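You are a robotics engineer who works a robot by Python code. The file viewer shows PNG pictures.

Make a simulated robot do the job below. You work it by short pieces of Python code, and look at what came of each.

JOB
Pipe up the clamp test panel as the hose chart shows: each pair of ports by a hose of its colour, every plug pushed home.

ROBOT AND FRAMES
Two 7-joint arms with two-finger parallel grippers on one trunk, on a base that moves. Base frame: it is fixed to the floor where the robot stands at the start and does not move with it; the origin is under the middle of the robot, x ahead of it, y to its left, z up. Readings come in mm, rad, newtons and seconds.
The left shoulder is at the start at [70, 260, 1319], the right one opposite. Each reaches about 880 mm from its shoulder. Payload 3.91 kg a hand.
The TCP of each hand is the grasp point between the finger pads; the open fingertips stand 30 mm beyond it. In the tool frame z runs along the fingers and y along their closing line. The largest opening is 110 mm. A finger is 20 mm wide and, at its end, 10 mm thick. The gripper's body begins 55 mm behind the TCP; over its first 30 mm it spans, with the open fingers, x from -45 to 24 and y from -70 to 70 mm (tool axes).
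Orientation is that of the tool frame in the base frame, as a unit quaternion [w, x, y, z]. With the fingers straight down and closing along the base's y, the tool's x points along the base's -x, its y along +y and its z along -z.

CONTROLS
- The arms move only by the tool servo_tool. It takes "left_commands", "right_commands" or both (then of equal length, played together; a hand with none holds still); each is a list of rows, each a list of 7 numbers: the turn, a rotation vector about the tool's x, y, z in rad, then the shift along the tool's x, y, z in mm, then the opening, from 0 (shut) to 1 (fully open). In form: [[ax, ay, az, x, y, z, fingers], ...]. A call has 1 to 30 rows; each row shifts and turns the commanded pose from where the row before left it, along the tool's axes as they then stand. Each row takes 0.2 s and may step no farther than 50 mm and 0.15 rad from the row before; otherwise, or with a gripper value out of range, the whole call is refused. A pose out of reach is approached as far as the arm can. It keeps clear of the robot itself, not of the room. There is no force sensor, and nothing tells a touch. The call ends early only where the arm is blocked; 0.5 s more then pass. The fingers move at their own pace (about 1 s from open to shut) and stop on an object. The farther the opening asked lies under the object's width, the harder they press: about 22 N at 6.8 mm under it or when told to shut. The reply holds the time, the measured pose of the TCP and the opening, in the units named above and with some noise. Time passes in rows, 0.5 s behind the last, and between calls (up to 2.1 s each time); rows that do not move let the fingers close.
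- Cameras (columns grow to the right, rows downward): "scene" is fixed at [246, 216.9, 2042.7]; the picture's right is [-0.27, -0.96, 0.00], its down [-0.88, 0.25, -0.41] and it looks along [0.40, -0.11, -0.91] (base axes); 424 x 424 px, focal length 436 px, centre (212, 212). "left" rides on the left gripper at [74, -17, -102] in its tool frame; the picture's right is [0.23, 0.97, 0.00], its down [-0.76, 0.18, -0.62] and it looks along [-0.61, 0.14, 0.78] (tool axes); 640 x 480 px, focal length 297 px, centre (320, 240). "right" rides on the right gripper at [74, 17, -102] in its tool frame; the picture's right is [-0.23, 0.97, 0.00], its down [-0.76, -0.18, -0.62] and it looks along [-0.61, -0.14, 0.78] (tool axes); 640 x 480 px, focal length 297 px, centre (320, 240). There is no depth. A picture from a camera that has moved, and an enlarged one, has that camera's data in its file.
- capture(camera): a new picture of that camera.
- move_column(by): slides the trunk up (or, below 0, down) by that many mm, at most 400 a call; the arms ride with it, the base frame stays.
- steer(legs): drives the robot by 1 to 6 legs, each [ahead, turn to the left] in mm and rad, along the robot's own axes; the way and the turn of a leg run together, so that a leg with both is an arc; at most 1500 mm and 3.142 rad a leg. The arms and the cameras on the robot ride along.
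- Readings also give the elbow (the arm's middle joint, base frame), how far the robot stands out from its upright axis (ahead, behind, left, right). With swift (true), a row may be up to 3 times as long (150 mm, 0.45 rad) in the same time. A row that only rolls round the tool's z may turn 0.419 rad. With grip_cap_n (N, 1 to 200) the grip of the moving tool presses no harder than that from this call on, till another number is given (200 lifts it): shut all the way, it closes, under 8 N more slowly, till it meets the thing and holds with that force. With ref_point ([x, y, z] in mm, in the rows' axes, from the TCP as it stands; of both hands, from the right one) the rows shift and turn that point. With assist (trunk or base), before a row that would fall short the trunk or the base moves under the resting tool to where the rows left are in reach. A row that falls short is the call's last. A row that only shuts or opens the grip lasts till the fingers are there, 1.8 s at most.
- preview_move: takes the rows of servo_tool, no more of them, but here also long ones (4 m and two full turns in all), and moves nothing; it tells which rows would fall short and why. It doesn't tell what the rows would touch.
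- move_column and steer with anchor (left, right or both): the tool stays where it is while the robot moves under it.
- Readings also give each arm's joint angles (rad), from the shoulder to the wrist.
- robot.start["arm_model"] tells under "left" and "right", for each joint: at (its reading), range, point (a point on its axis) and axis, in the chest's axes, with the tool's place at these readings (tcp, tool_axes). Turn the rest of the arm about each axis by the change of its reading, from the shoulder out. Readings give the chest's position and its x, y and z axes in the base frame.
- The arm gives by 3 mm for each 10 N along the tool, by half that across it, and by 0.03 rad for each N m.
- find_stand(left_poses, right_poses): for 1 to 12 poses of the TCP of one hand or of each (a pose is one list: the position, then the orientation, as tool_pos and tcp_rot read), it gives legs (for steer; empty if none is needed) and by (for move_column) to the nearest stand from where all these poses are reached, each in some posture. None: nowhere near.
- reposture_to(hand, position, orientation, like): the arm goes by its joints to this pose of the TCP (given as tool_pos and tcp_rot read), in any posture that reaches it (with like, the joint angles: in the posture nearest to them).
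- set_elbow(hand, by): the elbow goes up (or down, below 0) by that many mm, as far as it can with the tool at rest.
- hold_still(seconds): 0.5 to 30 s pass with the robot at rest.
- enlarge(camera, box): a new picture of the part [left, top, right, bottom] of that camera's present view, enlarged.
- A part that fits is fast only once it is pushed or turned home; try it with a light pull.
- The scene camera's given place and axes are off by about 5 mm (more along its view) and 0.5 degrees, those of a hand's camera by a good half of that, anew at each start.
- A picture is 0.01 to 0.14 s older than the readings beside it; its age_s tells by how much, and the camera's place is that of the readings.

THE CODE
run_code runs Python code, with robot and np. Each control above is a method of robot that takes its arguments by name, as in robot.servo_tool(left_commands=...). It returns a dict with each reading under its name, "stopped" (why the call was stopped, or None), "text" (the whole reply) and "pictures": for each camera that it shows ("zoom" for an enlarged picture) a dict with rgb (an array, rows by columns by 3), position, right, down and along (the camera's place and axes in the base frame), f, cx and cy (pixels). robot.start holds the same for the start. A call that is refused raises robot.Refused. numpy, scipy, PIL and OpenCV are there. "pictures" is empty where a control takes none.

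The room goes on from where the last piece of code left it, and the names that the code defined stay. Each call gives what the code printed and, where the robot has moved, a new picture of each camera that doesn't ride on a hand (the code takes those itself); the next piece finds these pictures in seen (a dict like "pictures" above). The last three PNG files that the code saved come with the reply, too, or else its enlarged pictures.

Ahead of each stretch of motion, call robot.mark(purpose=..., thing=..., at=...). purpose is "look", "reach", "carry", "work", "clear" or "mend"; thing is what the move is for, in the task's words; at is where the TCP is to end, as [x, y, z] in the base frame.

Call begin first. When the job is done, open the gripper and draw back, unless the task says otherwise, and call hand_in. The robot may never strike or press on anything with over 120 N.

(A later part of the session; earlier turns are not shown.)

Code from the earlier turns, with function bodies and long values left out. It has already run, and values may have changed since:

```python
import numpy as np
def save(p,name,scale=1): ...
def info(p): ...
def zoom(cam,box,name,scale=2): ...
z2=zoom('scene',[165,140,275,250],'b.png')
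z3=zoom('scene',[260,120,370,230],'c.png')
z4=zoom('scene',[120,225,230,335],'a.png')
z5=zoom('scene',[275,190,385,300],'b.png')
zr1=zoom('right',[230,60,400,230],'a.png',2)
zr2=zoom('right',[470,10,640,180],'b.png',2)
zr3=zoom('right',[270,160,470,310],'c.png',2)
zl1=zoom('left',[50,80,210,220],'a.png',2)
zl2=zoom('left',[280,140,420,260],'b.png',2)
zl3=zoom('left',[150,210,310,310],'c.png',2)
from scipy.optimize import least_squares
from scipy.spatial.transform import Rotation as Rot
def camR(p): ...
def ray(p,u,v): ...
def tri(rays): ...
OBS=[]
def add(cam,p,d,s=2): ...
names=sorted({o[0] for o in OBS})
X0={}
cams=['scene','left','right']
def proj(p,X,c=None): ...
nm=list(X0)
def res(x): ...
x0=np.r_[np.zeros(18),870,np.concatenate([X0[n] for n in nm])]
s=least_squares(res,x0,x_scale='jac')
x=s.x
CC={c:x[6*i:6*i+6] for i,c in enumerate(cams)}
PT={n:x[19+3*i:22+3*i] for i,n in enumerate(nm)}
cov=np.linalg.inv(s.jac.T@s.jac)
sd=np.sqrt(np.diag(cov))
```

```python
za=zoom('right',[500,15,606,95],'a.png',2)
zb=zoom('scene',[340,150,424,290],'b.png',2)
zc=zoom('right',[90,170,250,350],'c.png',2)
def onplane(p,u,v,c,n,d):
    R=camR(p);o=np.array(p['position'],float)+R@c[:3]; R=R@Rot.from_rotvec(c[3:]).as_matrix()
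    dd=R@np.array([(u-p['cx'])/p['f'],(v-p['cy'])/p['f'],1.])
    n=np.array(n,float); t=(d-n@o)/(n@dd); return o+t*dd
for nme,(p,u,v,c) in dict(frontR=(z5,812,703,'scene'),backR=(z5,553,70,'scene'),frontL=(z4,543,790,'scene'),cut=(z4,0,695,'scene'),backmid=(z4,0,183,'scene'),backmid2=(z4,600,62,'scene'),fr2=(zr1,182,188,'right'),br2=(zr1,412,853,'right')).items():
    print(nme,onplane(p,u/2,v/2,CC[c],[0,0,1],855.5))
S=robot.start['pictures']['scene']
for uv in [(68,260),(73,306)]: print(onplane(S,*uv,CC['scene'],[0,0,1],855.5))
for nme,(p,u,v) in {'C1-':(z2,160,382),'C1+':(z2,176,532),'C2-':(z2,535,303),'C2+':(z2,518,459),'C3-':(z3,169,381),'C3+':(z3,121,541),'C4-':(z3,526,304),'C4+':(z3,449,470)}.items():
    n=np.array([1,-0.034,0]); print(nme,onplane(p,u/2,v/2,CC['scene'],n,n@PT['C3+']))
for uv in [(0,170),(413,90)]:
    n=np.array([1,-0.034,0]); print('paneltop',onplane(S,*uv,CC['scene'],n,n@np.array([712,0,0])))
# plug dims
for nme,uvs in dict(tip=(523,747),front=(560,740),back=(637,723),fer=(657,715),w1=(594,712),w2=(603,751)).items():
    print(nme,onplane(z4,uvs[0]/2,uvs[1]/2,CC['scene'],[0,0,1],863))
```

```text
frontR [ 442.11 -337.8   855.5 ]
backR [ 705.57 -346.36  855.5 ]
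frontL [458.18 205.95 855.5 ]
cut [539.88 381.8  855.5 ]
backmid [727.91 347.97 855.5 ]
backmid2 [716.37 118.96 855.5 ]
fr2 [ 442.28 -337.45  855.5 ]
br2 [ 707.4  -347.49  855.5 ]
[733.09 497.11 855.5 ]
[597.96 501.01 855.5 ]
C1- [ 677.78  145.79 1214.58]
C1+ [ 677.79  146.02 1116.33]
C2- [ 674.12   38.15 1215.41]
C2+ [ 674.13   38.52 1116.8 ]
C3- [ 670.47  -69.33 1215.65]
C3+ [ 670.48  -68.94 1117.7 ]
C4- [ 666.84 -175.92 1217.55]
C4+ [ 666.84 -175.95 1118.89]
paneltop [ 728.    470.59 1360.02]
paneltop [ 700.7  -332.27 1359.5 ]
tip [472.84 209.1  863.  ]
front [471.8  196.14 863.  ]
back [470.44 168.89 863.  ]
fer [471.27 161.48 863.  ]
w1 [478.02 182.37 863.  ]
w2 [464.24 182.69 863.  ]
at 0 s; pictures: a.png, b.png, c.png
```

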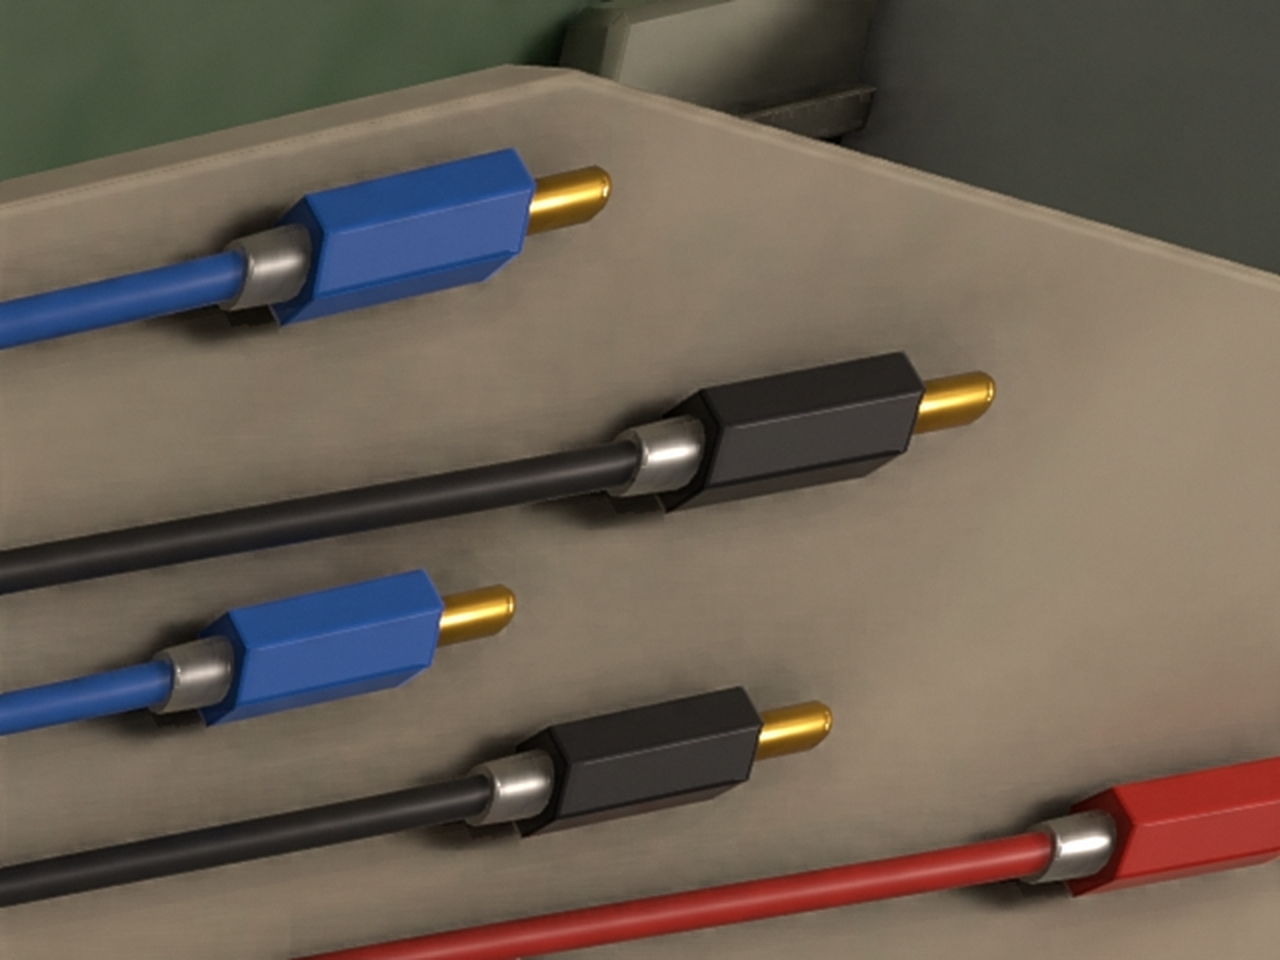

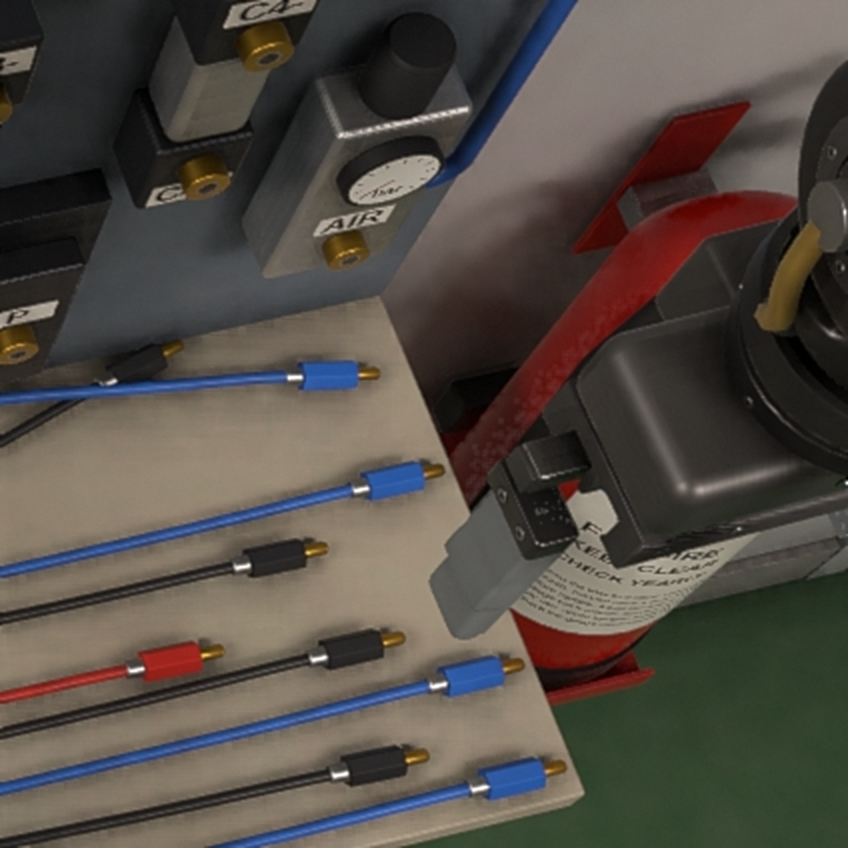

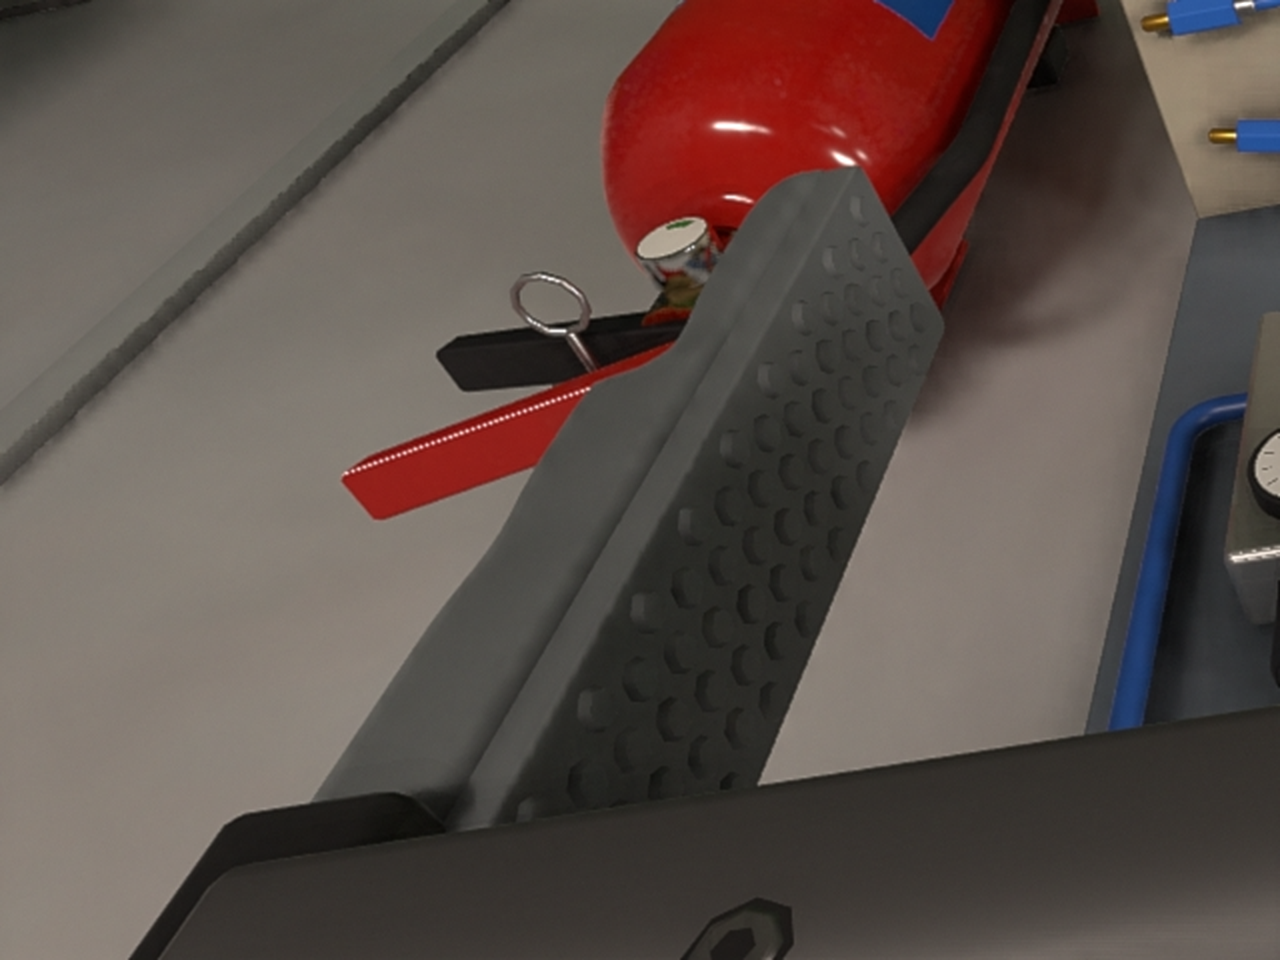

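```python
AM=robot.start['arm_model']
def rodr(a,t):
    a=np.asarray(a,float);K=np.array([[0,-a[2],a[1]],[a[2],0,-a[0]],[-a[1],a[0],0]]);return np.eye(3)+np.sin(t)*K+(1-np.cos(t))*K@K
KM={}
for h in('left','right'):
    m=AM[h];ax=np.array(m['axis'],float);ax/=np.linalg.norm(ax,axis=1)[:,None]
    U,_,Vt=np.linalg.svd(np.array(m['tool_axes'],float).T)
    KM[h]=dict(at=np.array(m['at']),rng=np.array(m['range']),pt=np.array(m['point'],float),ax=ax,tcp=np.array(m['tcp'],float),R=U@Vt)
def fk(h,q,chest=np.array([0,0,1319.])):
    m=KM[h];R=np.eye(3);t=np.zeros(3);P=[];A=[]
    for i in range(7):
        P.append(R@m['pt'][i]+t+chest);A.append(R@m['ax'][i])
        Ri=rodr(m['ax'][i],q[i]-m['at'][i]); t=t+R@(m['pt'][i]-Ri@m['pt'][i]); R=R@Ri
    return R@m['tcp']+t+chest,R@m['R'],np.array(P),np.array(A)
def ik(h,p,Rt,q0,chest=np.array([0,0,1319.]),it=80,margin=0.03):
    m=KM[h];q=np.array(q0,float);lo=m['rng'][:,0]+margin;hi=m['rng'][:,1]-margin
    for k in range(it):
        x,R,P,A=fk(h,q,chest)
        e=np.r_[(p-x)/300,Rot.from_matrix(Rt@R.T).as_rotvec()]
        if np.linalg.norm(e)<3e-4: return q,True
        J=np.vstack([np.cross(A,x-P).T/300,A.T])
        w=np.ones(7)
        for _ in range(3):
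            Jw=J*w; dq=w*(Jw.T@np.linalg.solve(Jw@Jw.T+1e-3*np.eye(6),e))
            bad=((q+dq>hi)&(dq>0)&(q>hi-1e-3))|((q+dq<lo)&(dq<0)&(q<lo+1e-3))
            if not bad.any():break
            w[bad]=0
        dq*=min(1,0.3/max(np.abs(dq).max(),1e-9)); q=np.clip(q+dq,lo,hi)
    return q,False
def unit(v): v=np.asarray(v,float); return v/np.linalg.norm(v)
def handR(a,u,th,side):
    # a: pin direction, u: direction to the hand's side, th: tilt; side=+1 camera on hose side, -1 on pin side
    a=unit(a);u=unit(np.asarray(u,float)-np.dot(u,a)*a)
    z=np.sin(th)*a-np.cos(th)*u; x=-side*(np.cos(th)*a+np.sin(th)*u); return np.array([x,np.cross(z,x),z]).T
for h in ('left','right'):
    x,R,P,A=fk(h,np.zeros(7)); print(h,x,'\n',R,'\n',P,'\n',A)
rng=np.random.default_rng(0)
def allik(h,p,R,chest,n=40):
    out=[]
    for i in range(n):
        q0=rng.uniform(KM[h]['rng'][:,0],KM[h]['rng'][:,1]); q,ok=ik(h,p,R,q0,chest)
        if ok: out.append(q)
    return np.array(out)
def marg(h,q): r=KM[h]['rng']; return np.minimum(q-r[:,0],r[:,1]-q).min(-1)
import time;t0=time.time()
ch=np.array([0,0,1319.])
for side,th in((1,30),(-1,45)):
  for h,g,a,u,nm_ in [('left',[610,249,863],[0,1,0],[-.2,0,1],'pickL5'),('right',[586,-242,863],[0,-1,0],[-.2,0,1],'pickR5'),
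        ('left',[655,-11,965],[1,0,0],[0,1,0],'3B left'),('left',[655,38,1118],[1,0,0],[0,0,1],'C2+ top'),('right',[655,-65,965],[1,0,0],[0,0,1],'4B top'),('right',[655,-65,965],[1,0,0],[0,-1,0],'4B right'),('right',[655,-176,1216],[1,0,0],[0,0,1],'C4- top')]:
    R=handR(a,u,np.radians(th),side);p=np.array(g)-22*R[:,2]
    Q=allik(h,p,R,ch,25)
    print(side,nm_,len(Q))
    if len(Q):
        o=np.argsort(-marg(h,Q))[:3]
        for q in Q[o]: print('    ',q,round(marg(h,q),2),fk(h,q,ch)[2][3])
print(time.time()-t0)
```

```text
left [ 69.84 260.17 441.05] 
 [[-1. -0.  0.]
 [-0.  1.  0.]
 [-0.  0. -1.]] 
 [[  69.8   187.8  1319.1 ]
 [  69.8   260.2  1319.1 ]
 [  69.82  260.17 1205.61]
 [ 100.87  260.2   940.71]
 [  69.9   260.22  708.64]
 [  69.9   260.2   631.05]
 [  69.92  260.18  576.05]] 
 [[ 0. -1.  0.]
 [ 1.  0.  0.]
 [-0. -0.  1.]
 [ 0. -1. -0.]
 [ 1.  0.  0.]
 [ 0. -1. -0.]
 [-0. -0.  1.]]
right [  70.07 -260.2   441.06] 
 [[-1. -0.  0.]
 [-0.  1. -0.]
 [-0. -0. -1.]] 
 [[  69.8  -187.8  1319.1 ]
 [  69.8  -260.1  1319.1 ]
 [  69.8  -260.18 1205.61]
 [ 100.94 -260.17  940.66]
 [  69.96 -260.21  708.6 ]
 [  69.98 -260.22  631.06]
 [  70.01 -260.19  576.06]] 
 [[ 0. -1.  0.]
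 [-1.  0. -0.]
 [ 0. -0. -1.]
 [ 0. -1.  0.]
 [-1. -0. -0.]
 [ 0. -1.  0.]
 [ 0. -0. -1.]]
1 pickL5 5
     [ 1.46  0.02 -2.31  1.06 -1.26 -0.15 -1.93] 0.21 [ 443.59  243.59 1254.72]
     [ 0.68  0.21 -0.89  1.28  0.41 -1.84  1.86] 0.17 [ 320.18  314.67 1038.95]
     [ 0.63  0.15 -0.56  1.27 -0.47 -1.84  2.48] 0.17 [ 313.97  301.65 1031.34]
1 pickR5 11
     [ 1.49  0.01 -2.36  1.2  -1.25 -0.14 -1.8 ] 0.2 [ 445.45 -242.78 1266.45]
     [ 0.6   0.21 -0.75  1.4  -0.02 -1.89  2.19] 0.12 [ 299.27 -319.09 1022.37]
     [ 0.61  0.22 -0.78  1.4   0.06 -1.89  2.14] 0.12 [ 300.81 -321.16 1023.99]
1 3B left 14
     [ 0.71  0.35 -1.12  1.21 -0.07  0.35  2.33] 0.68 [ 318.98  363.11 1051.78]
     [ 0.6   0.27 -0.78  1.19 -0.38  0.31  2.08] 0.67 [ 298.29  338.79 1026.25]
     [ 0.59  0.26 -0.75  1.18 -0.41  0.3   2.06] 0.66 [ 296.71  335.75 1024.23]
1 C2+ top 12
     [ 1.75  0.08 -1.66  1.41 -1.39 -0.32  2.88] 0.07 [ 444.18  260.93 1382.23]
     [ 1.82  0.07 -1.8   1.44 -1.29 -0.24  2.93] 0.07 [ 439.29  256.75 1406.32]
     [ 1.71  0.09 -1.61  1.4  -1.43 -0.36  2.86] 0.03 [ 445.67  261.63 1372.63]
1 4B top 11
     [ 0.63 -0.05 -0.62  1.5   0.33 -1.62  0.29] 0.35 [ 312.17 -221.85 1029.31]
     [ 0.62 -0.06 -0.49  1.51 -0.15 -1.62  0.65] 0.34 [ 310.43 -222.83 1027.73]
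     [ 0.62 -0.06 -0.46  1.51 -0.26 -1.62  0.73] 0.34 [ 311.24 -222.13 1028.49]
1 4B right 5
     [ 0.66  0.47 -0.99  1.24 -0.19  0.44  2.29] 0.71 [ 298.42 -407.9  1054.38]
     [ 0.82  0.52 -1.4   1.24  0.2   0.44  2.57] 0.43 [ 324.42 -422.62 1089.01]
     [ 1.04  0.48 -1.96  1.18  0.69  0.33  2.93] 0.08 [ 364.66 -410.82 1133.28]
1 C4- top 3
     [ 2.14  0.37 -2.01  1.65 -1.15  0.01  2.85] 0.15 [ 383.29 -369.39 1503.4 ]
     [ 1.96  0.41 -1.68  1.6  -1.41 -0.13  2.76] 0.05 [ 403.93 -382.85 1451.29]
     [ 1.95  0.41 -1.67  1.6  -1.42 -0.14  2.76] 0.05 [ 404.49 -382.98 1449.74]
-1 pickL5 5
     [ 0.88 -0.   -0.64  0.68 -1.35 -1.89  0.28] 0.12 [ 377.67  239.84 1097.86]
     [ 0.77  0.16 -1.05  1.11  0.1  -1.9  -0.91] 0.1 [ 343.44  294.18 1058.12]
     [ 0.75  0.12 -0.82  1.07 -0.49 -1.91 -0.47] 0.1 [ 343.03  283.24 1056.5 ]
-1 pickR5 3
     [ 1.35 -0.21 -2.49  0.83 -1.44 -0.06  1.27] 0.03 [ 422.5  -164.37 1216.02]
     [ 1.36 -0.22 -2.54  0.85 -1.41 -0.02  1.29] 0.03 [ 422.53 -161.13 1219.24]
     [ 1.36 -0.22 -2.54  0.85 -1.41 -0.02  1.29] 0.03 [ 422.53 -161.13 1219.24]
-1 3B left 10
     [ 0.65  0.34 -1.21  1.36  0.24  0.04 -0.81] 0.74 [ 299.73  360.02 1033.94]
     [ 0.58  0.31 -1.05  1.37  0.12  0.05 -0.91] 0.71 [ 284.05  350.63 1019.  ]
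     [ 0.51  0.27 -0.89  1.37 -0.01  0.06 -1.02] 0.67 [ 268.77  337.41 1005.11]
-1 C2+ top 9
     [ 1.92  0.03 -2.03  1.66 -1.13 -0.48  0.06] 0.33 [ 431.19  244.88 1434.46]
     [ 0.8  -0.02 -0.67  1.75 -0.03 -1.78 -2.44] 0.23 [ 358.5   232.49 1074.09]
     [ 0.81 -0.01 -0.71  1.75  0.05 -1.78 -2.48] 0.23 [ 360.73  236.28 1076.34]
-1 4B top 17
     [ 0.76  0.19 -0.86  1.6  -0.64 -1.4  -1.63] 0.6 [ 342.19 -310.06 1059.31]
     [ 0.75  0.19 -0.86  1.6  -0.61 -1.4  -1.67] 0.59 [ 340.44 -309.63 1057.4 ]
     [ 0.67  0.17 -0.85  1.63 -0.15 -1.42 -2.12] 0.57 [ 319.45 -300.97 1035.92]
-1 4B right 11
     [ 0.71  0.52 -1.34  1.41  0.34  0.1  -0.67] 0.92 [ 298.59 -421.43 1062.56]
     [ 0.55  0.46 -0.99  1.42  0.07  0.13 -0.86] 0.86 [ 266.89 -404.53 1028.44]
     [ 0.5   0.43 -0.88  1.43 -0.02  0.13 -0.93] 0.83 [ 257.69 -395.84 1018.34]
-1 C4- top 4
     [ 2.01  0.45 -1.83  1.86 -1.26 -0.41 -0.19] 0.2 [ 392.76 -398.99 1462.6 ]
     [ 1.97  0.46 -1.75  1.85 -1.32 -0.43 -0.2 ] 0.15 [ 396.82 -401.82 1450.09]
     [ 1.93  0.47 -1.69  1.85 -1.36 -0.45 -0.21] 0.1 [ 400.14 -403.54 1439.45]
20.128904104232788
at 0 s; pictures: none, as the robot has not moved
```

```python
zd=zoom('left',[380,60,640,420],'a.png',2)
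ze=zoom('scene',[0,200,160,424],'b.png',2)
zf=zoom('right',[520,0,640,90],'c.png',2)
Lp=robot.capture(camera='left')['pictures']['left']
for uv in [(430,145),(470,152),(640,205),(640,330),(640,430),(310,18)]: print(uv,onplane(Lp,*uv,CC['left'],[0,0,1],0),onplane(Lp,*uv,CC['left'],[0,0,1],800))
```

```text
(430, 145) [634.91 741.64   0.  ] [408.82 379.7  800.  ]
(470, 152) [622.19 953.71   0.  ] [403.13 474.47 800.  ]
(640, 205) [ 683.39 2059.38    0.  ] [430.48 968.5  800.  ]
(640, 330) [1663.45 3107.93    0.  ] [ 868.39 1437.01  800.  ]
(640, 430) [3403.4  4969.46    0.  ] [1645.84 2268.79  800.  ]
(310, 18) [276.5   58.15   0.  ] [248.67  74.31 800.  ]
at 0 s; pictures: a.png, b.png, c.png
```

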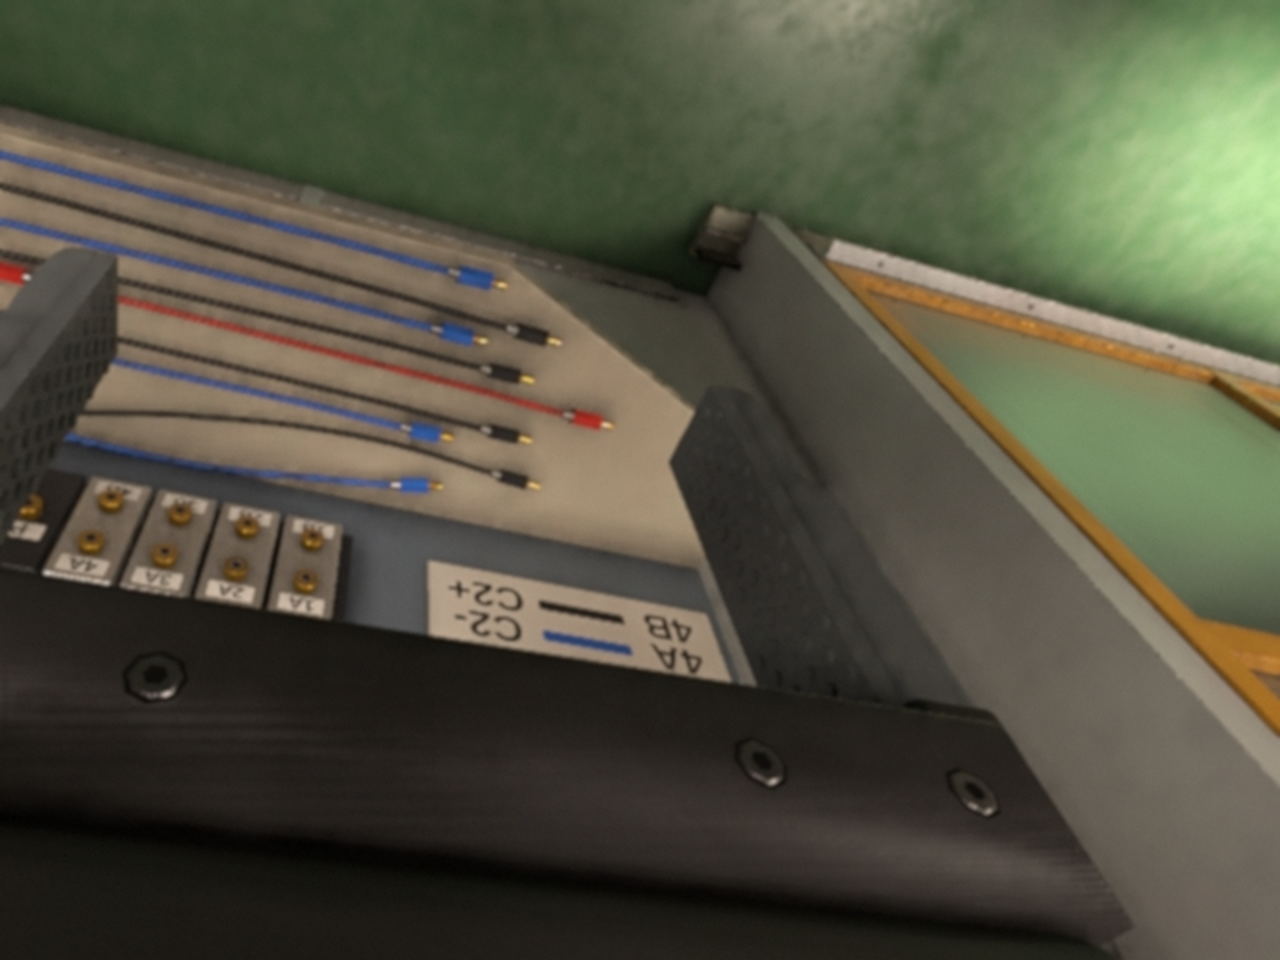

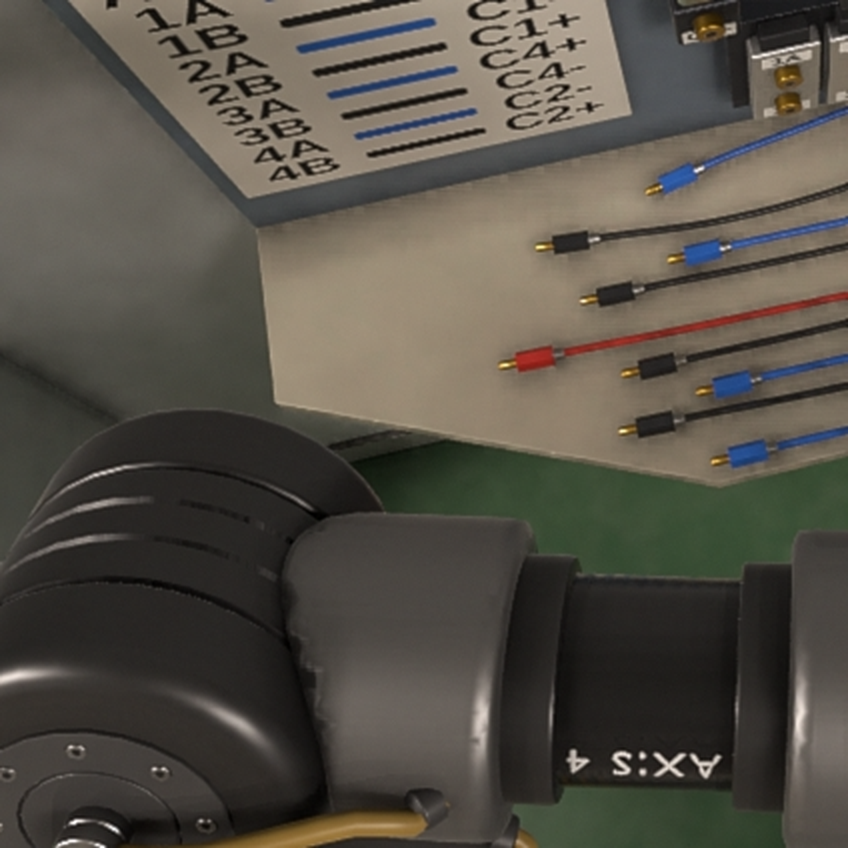

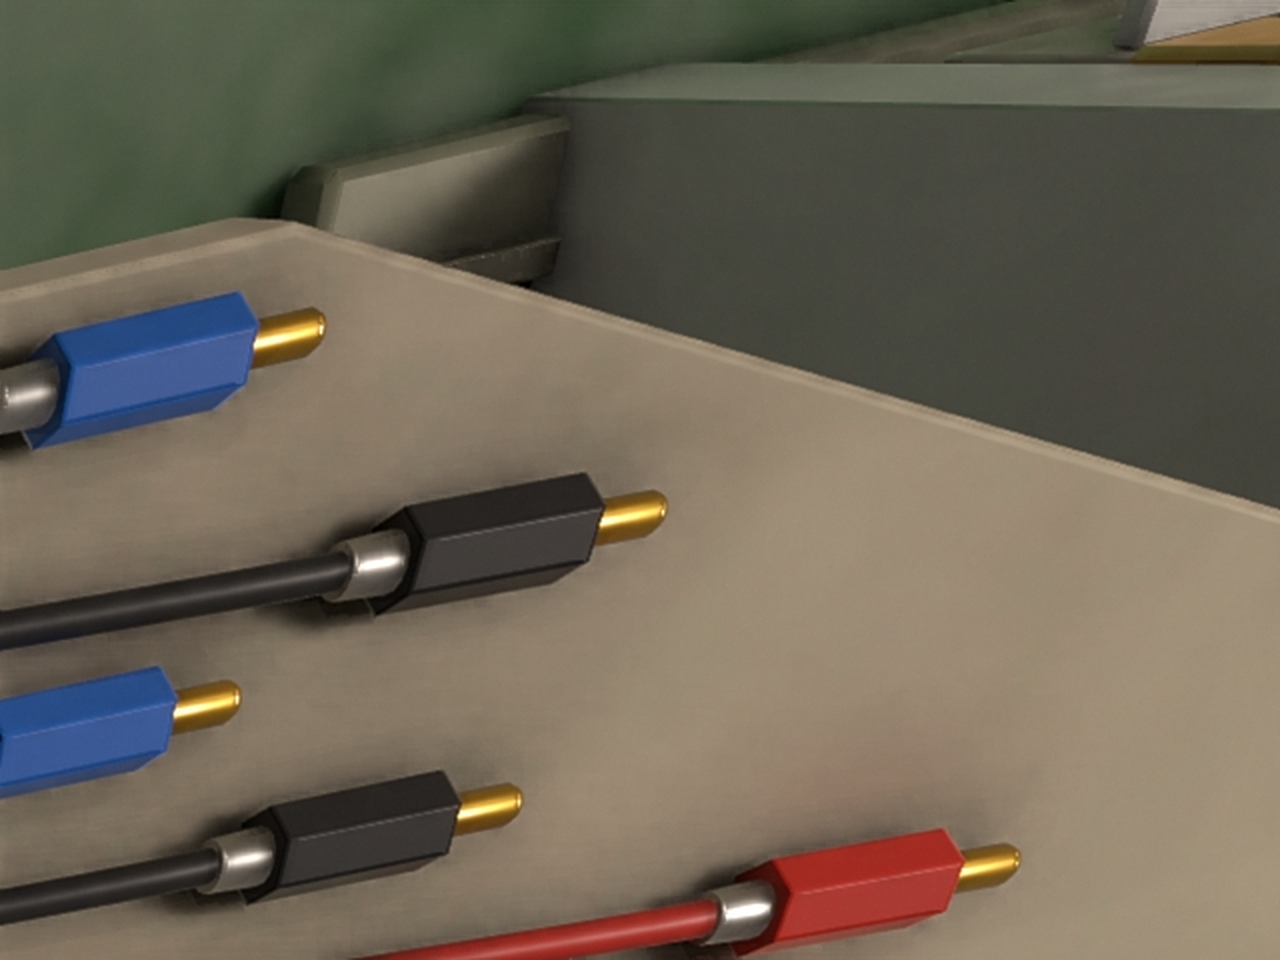

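```python
for i in range(4):
    r=robot.capture(camera='right'); print({k:v for k,v in r.items() if k not in('pictures','text')}); p=r['pictures']['right']; print(p['position'],p['along'].tolist())
print(r['text'])
zg=zoom('right',[160,180,266,260],'a.png',2)
zh=zoom('right',[410,130,516,210],'b.png',2)
info(zg);info(zh)
```

```text
{'stopped': None, 'taken': ''}
[ 351.7 -150.  1460.6] [0.6071, -0.1399, -0.7822]
{'stopped': None, 'taken': ''}
[ 351.7 -150.  1460.6] [0.6071, -0.1399, -0.7822]
{'stopped': None, 'taken': ''}
[ 351.7 -150.  1460.6] [0.6071, -0.1399, -0.7822]
{'stopped': None, 'taken': ''}
[ 351.7 -150.  1460.6] [0.6071, -0.1399, -0.7822]
taken
{'position': array([ 351.7, -150. , 1460.6]), 'right': array([0.23, 0.97, 0.  ]), 'down': array([ 0.76, -0.18,  0.62]), 'along': array([ 0.61, -0.14, -0.78]), 'f': 1782.3, 'cx': 962.0, 'cy': 360.0, 'age_s': 0.131, 'rgb': (480, 640, 3)}
{'position': array([ 351.7, -150. , 1460.6]), 'right': array([0.23, 0.97, 0.  ]), 'down': array([ 0.76, -0.18,  0.62]), 'along': array([ 0.61, -0.14, -0.78]), 'f': 1782.3, 'cx': -538.0, 'cy': 660.0, 'age_s': 0.131, 'rgb': (480, 640, 3)}
at 0 s; pictures: a.png, b.png
```

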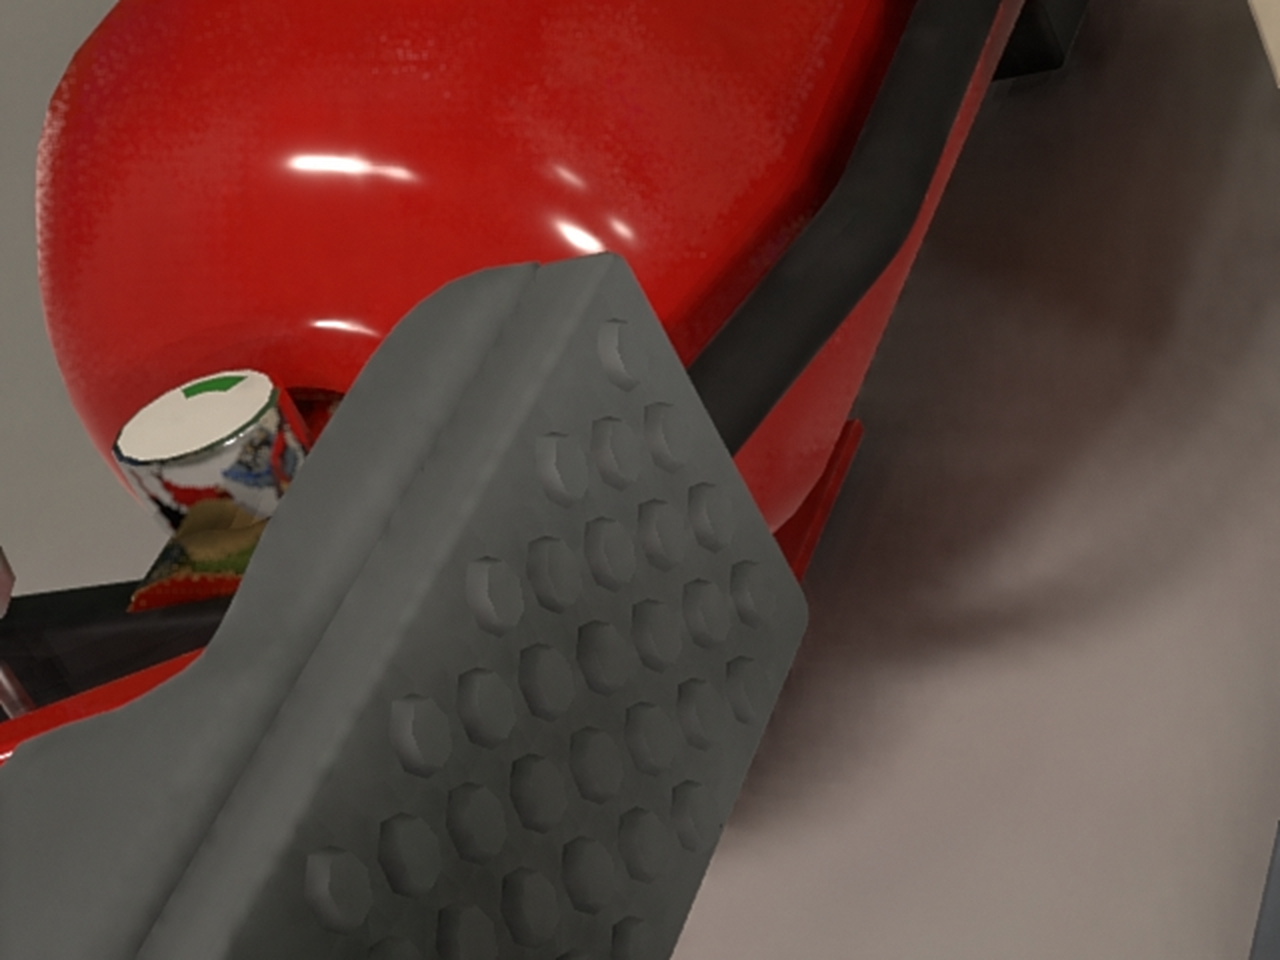

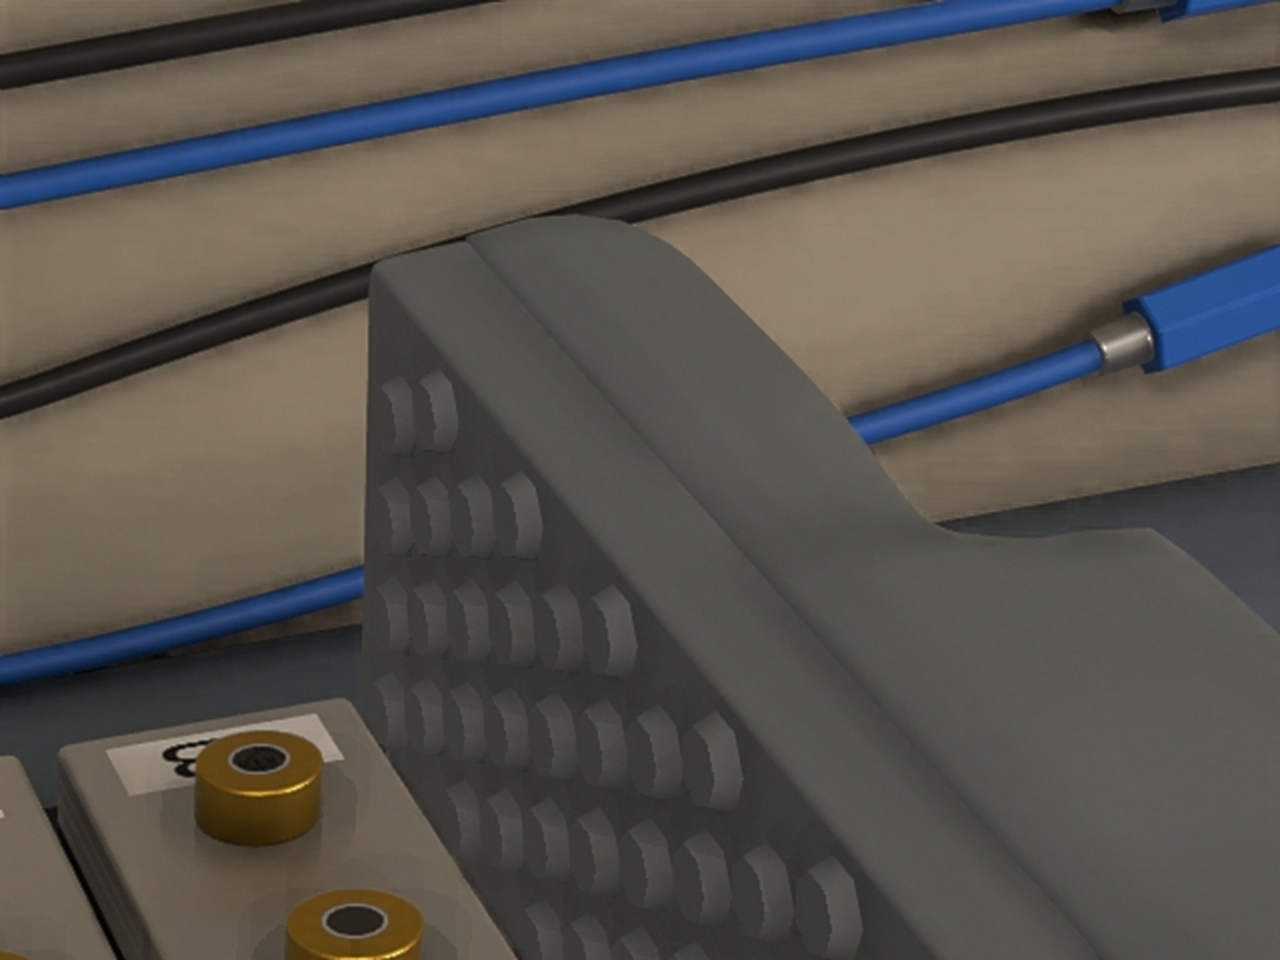

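```python
zi=zoom('left',[140,140,246,220],'a.png',2)
zj=zoom('left',[380,185,486,265],'b.png',2)
info(zi);info(zj)
```

```text
{'position': array([ 226.5,   83.5, 1445.2]), 'right': array([-0.23,  0.97,  0.  ]), 'down': array([0.76, 0.18, 0.62]), 'along': array([ 0.61,  0.14, -0.78]), 'f': 1782.3, 'cx': 1082.0, 'cy': 600.0, 'age_s': 0.115, 'rgb': (480, 640, 3)}
{'position': array([ 226.5,   83.5, 1445.2]), 'right': array([-0.23,  0.97,  0.  ]), 'down': array([0.76, 0.18, 0.62]), 'along': array([ 0.61,  0.14, -0.78]), 'f': 1782.3, 'cx': -358.0, 'cy': 330.0, 'age_s': 0.115, 'rgb': (480, 640, 3)}
at 0 s; pictures: a.png, b.png
```

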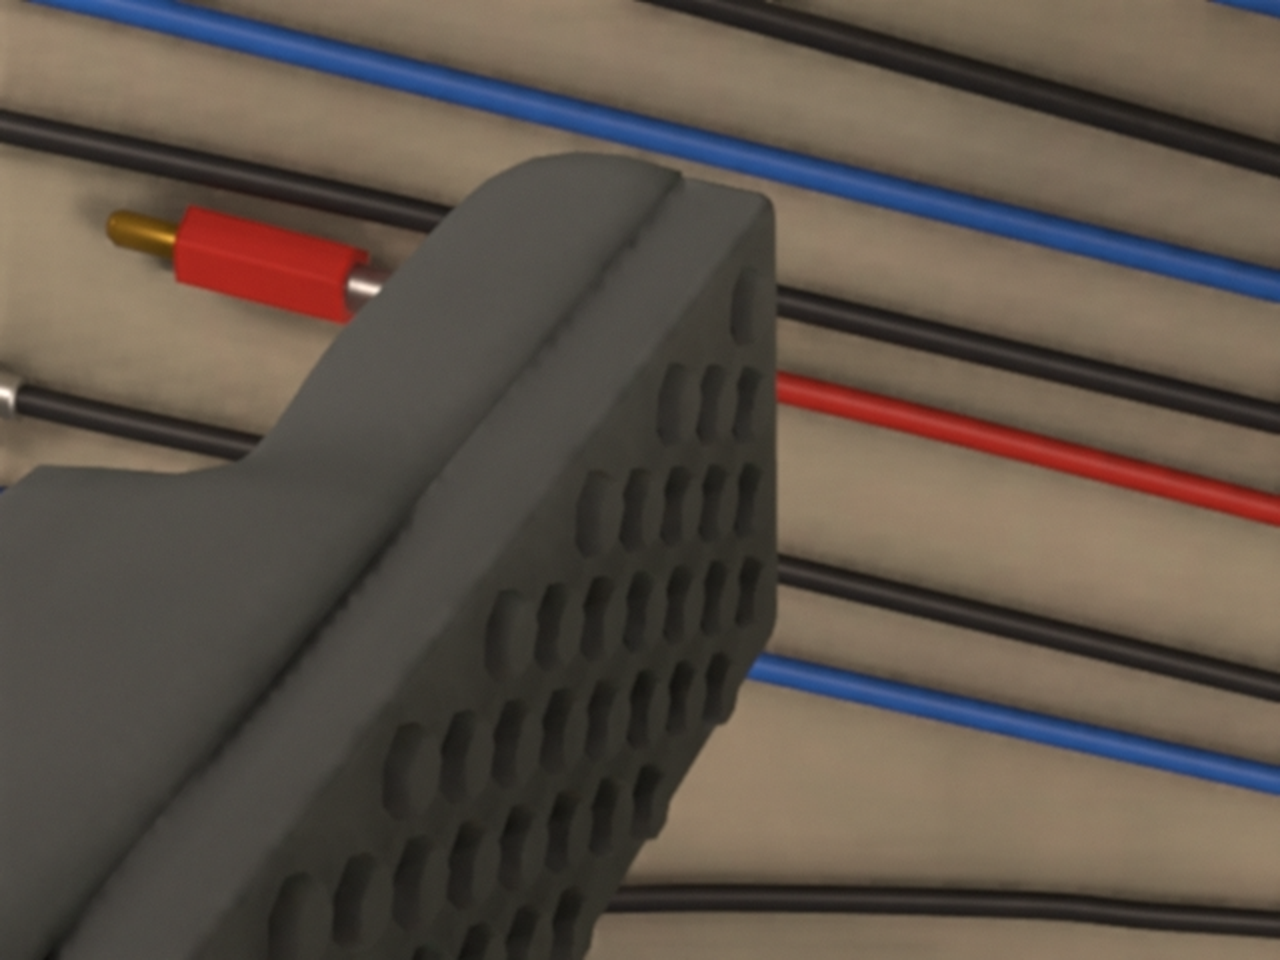

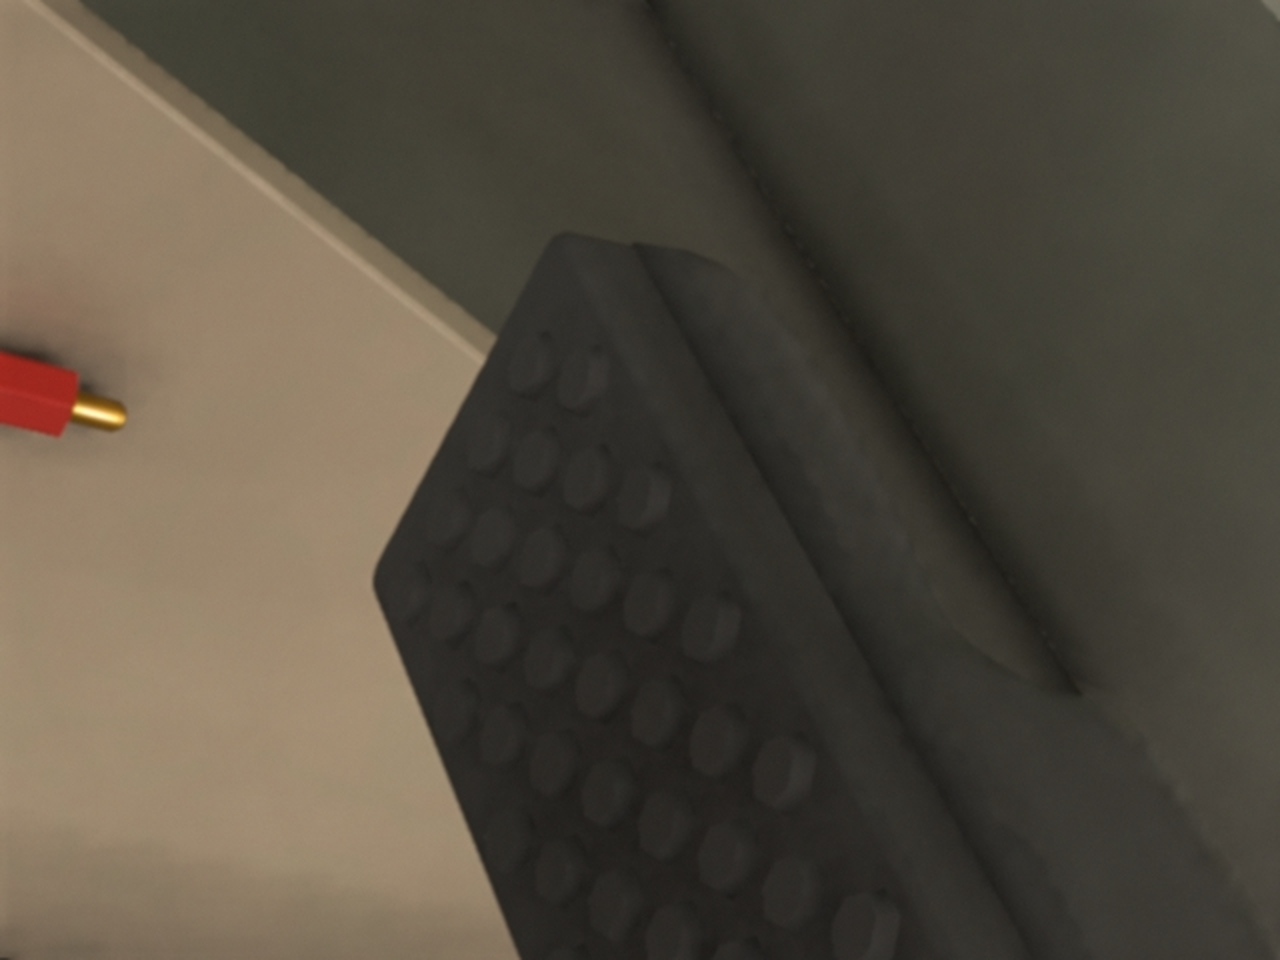

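```python
def q2R(q): return Rot.from_quat([q[1],q[2],q[3],q[0]]).as_matrix()
def R2q(R): x,y,z,w=Rot.from_matrix(R).as_quat(); return [w,x,y,z]
st=robot.start
for h,p in(('left',zi),('right',zg)):
    R=q2R(st[h+'_tcp_rot']);t=np.array(st[h+'_tool_pos'])
    print(h,(np.array(p['position'])-t)@R); print(np.round(R.T@camR(p),4).tolist())
FT={'right':[(zg,(10,-55,30),(617,250)),(zg,(-10,-55,30),(812,610)),(zh,(10,55,30),(370,262))],
    'left':[(zi,(10,-55,30),(775,197)),(zi,(-10,-55,30),(776,632)),(zj,(10,55,30),(562,228)),(zj,(-10,55,30),(370,580))]}
for h in FT:
    R=q2R(st[h+'_tcp_rot']);t=np.array(st[h+'_tool_pos'])
    for p,X,uv in FT[h]:
        n=R[:,1]; 
        print(h,X,2*proj(p,t+R@np.array(X,float)),uv,(onplane(p,uv[0]/2,uv[1]/2,np.zeros(6),n,n@t+X[1])-t)@R,(onplane(p,uv[0]/2,uv[1]/2,CC[h],n,n@t+X[1])-t)@R)
R=q2R(st['left_tcp_rot']);t=np.array(st['left_tool_pos'])
for uv in[(15,337),(585,408),(85,263),(530,325)]:
    n=R[:,0];print((onplane(Lp,*uv,np.zeros(6),n,n@t+24)-t)@R)
```

```text
left [  73.97  -16.64 -103.23]
[[0.23, -0.7609, -0.6067], [0.9732, 0.1808, 0.1421], [0.0015, -0.6232, 0.7821]]
right [  74.1   18.5 -103.3]
[[-0.2269, -0.7616, -0.6071], [0.9739, -0.1787, -0.1399], [-0.0019, -0.623, 0.7823]]
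right (10, -55, 30) [593.25 230.11] (617, 250) [  8.36 -55.    31.  ] [  9.07 -55.    30.1 ]
right (-10, -55, 30) [788.5  593.87] (812, 610) [-11.91 -55.    31.23] [-10.8  -55.    30.24]
right (10, 55, 30) [210.57 268.14] (370, 262) [18.08 55.   11.14] [15.68 55.   16.06]
left (10, -55, 30) [820.77 130.08] (775, 197) [  9.73 -55.    24.23] [  4.31 -55.    35.28]
left (-10, -55, 30) [820.15 579.2 ] (776, 632) [ -9.08 -55.    23.96] [-16.22 -55.    34.98]
left (10, 55, 30) [568.8  161.98] (562, 228) [ 7.98 55.   27.81] [11.83 55.   20.42]
left (-10, 55, 30) [375.34 526.65] (370, 580) [-11.69  55.    28.08] [-6.87 55.   20.74]
[ 24.   -53.18 -76.81]
[ 24.    50.17 -77.34]
[ 24.   -52.82 -60.04]
[ 24.    49.92 -57.57]
at 0 s; pictures: none, as the robot has not moved
```

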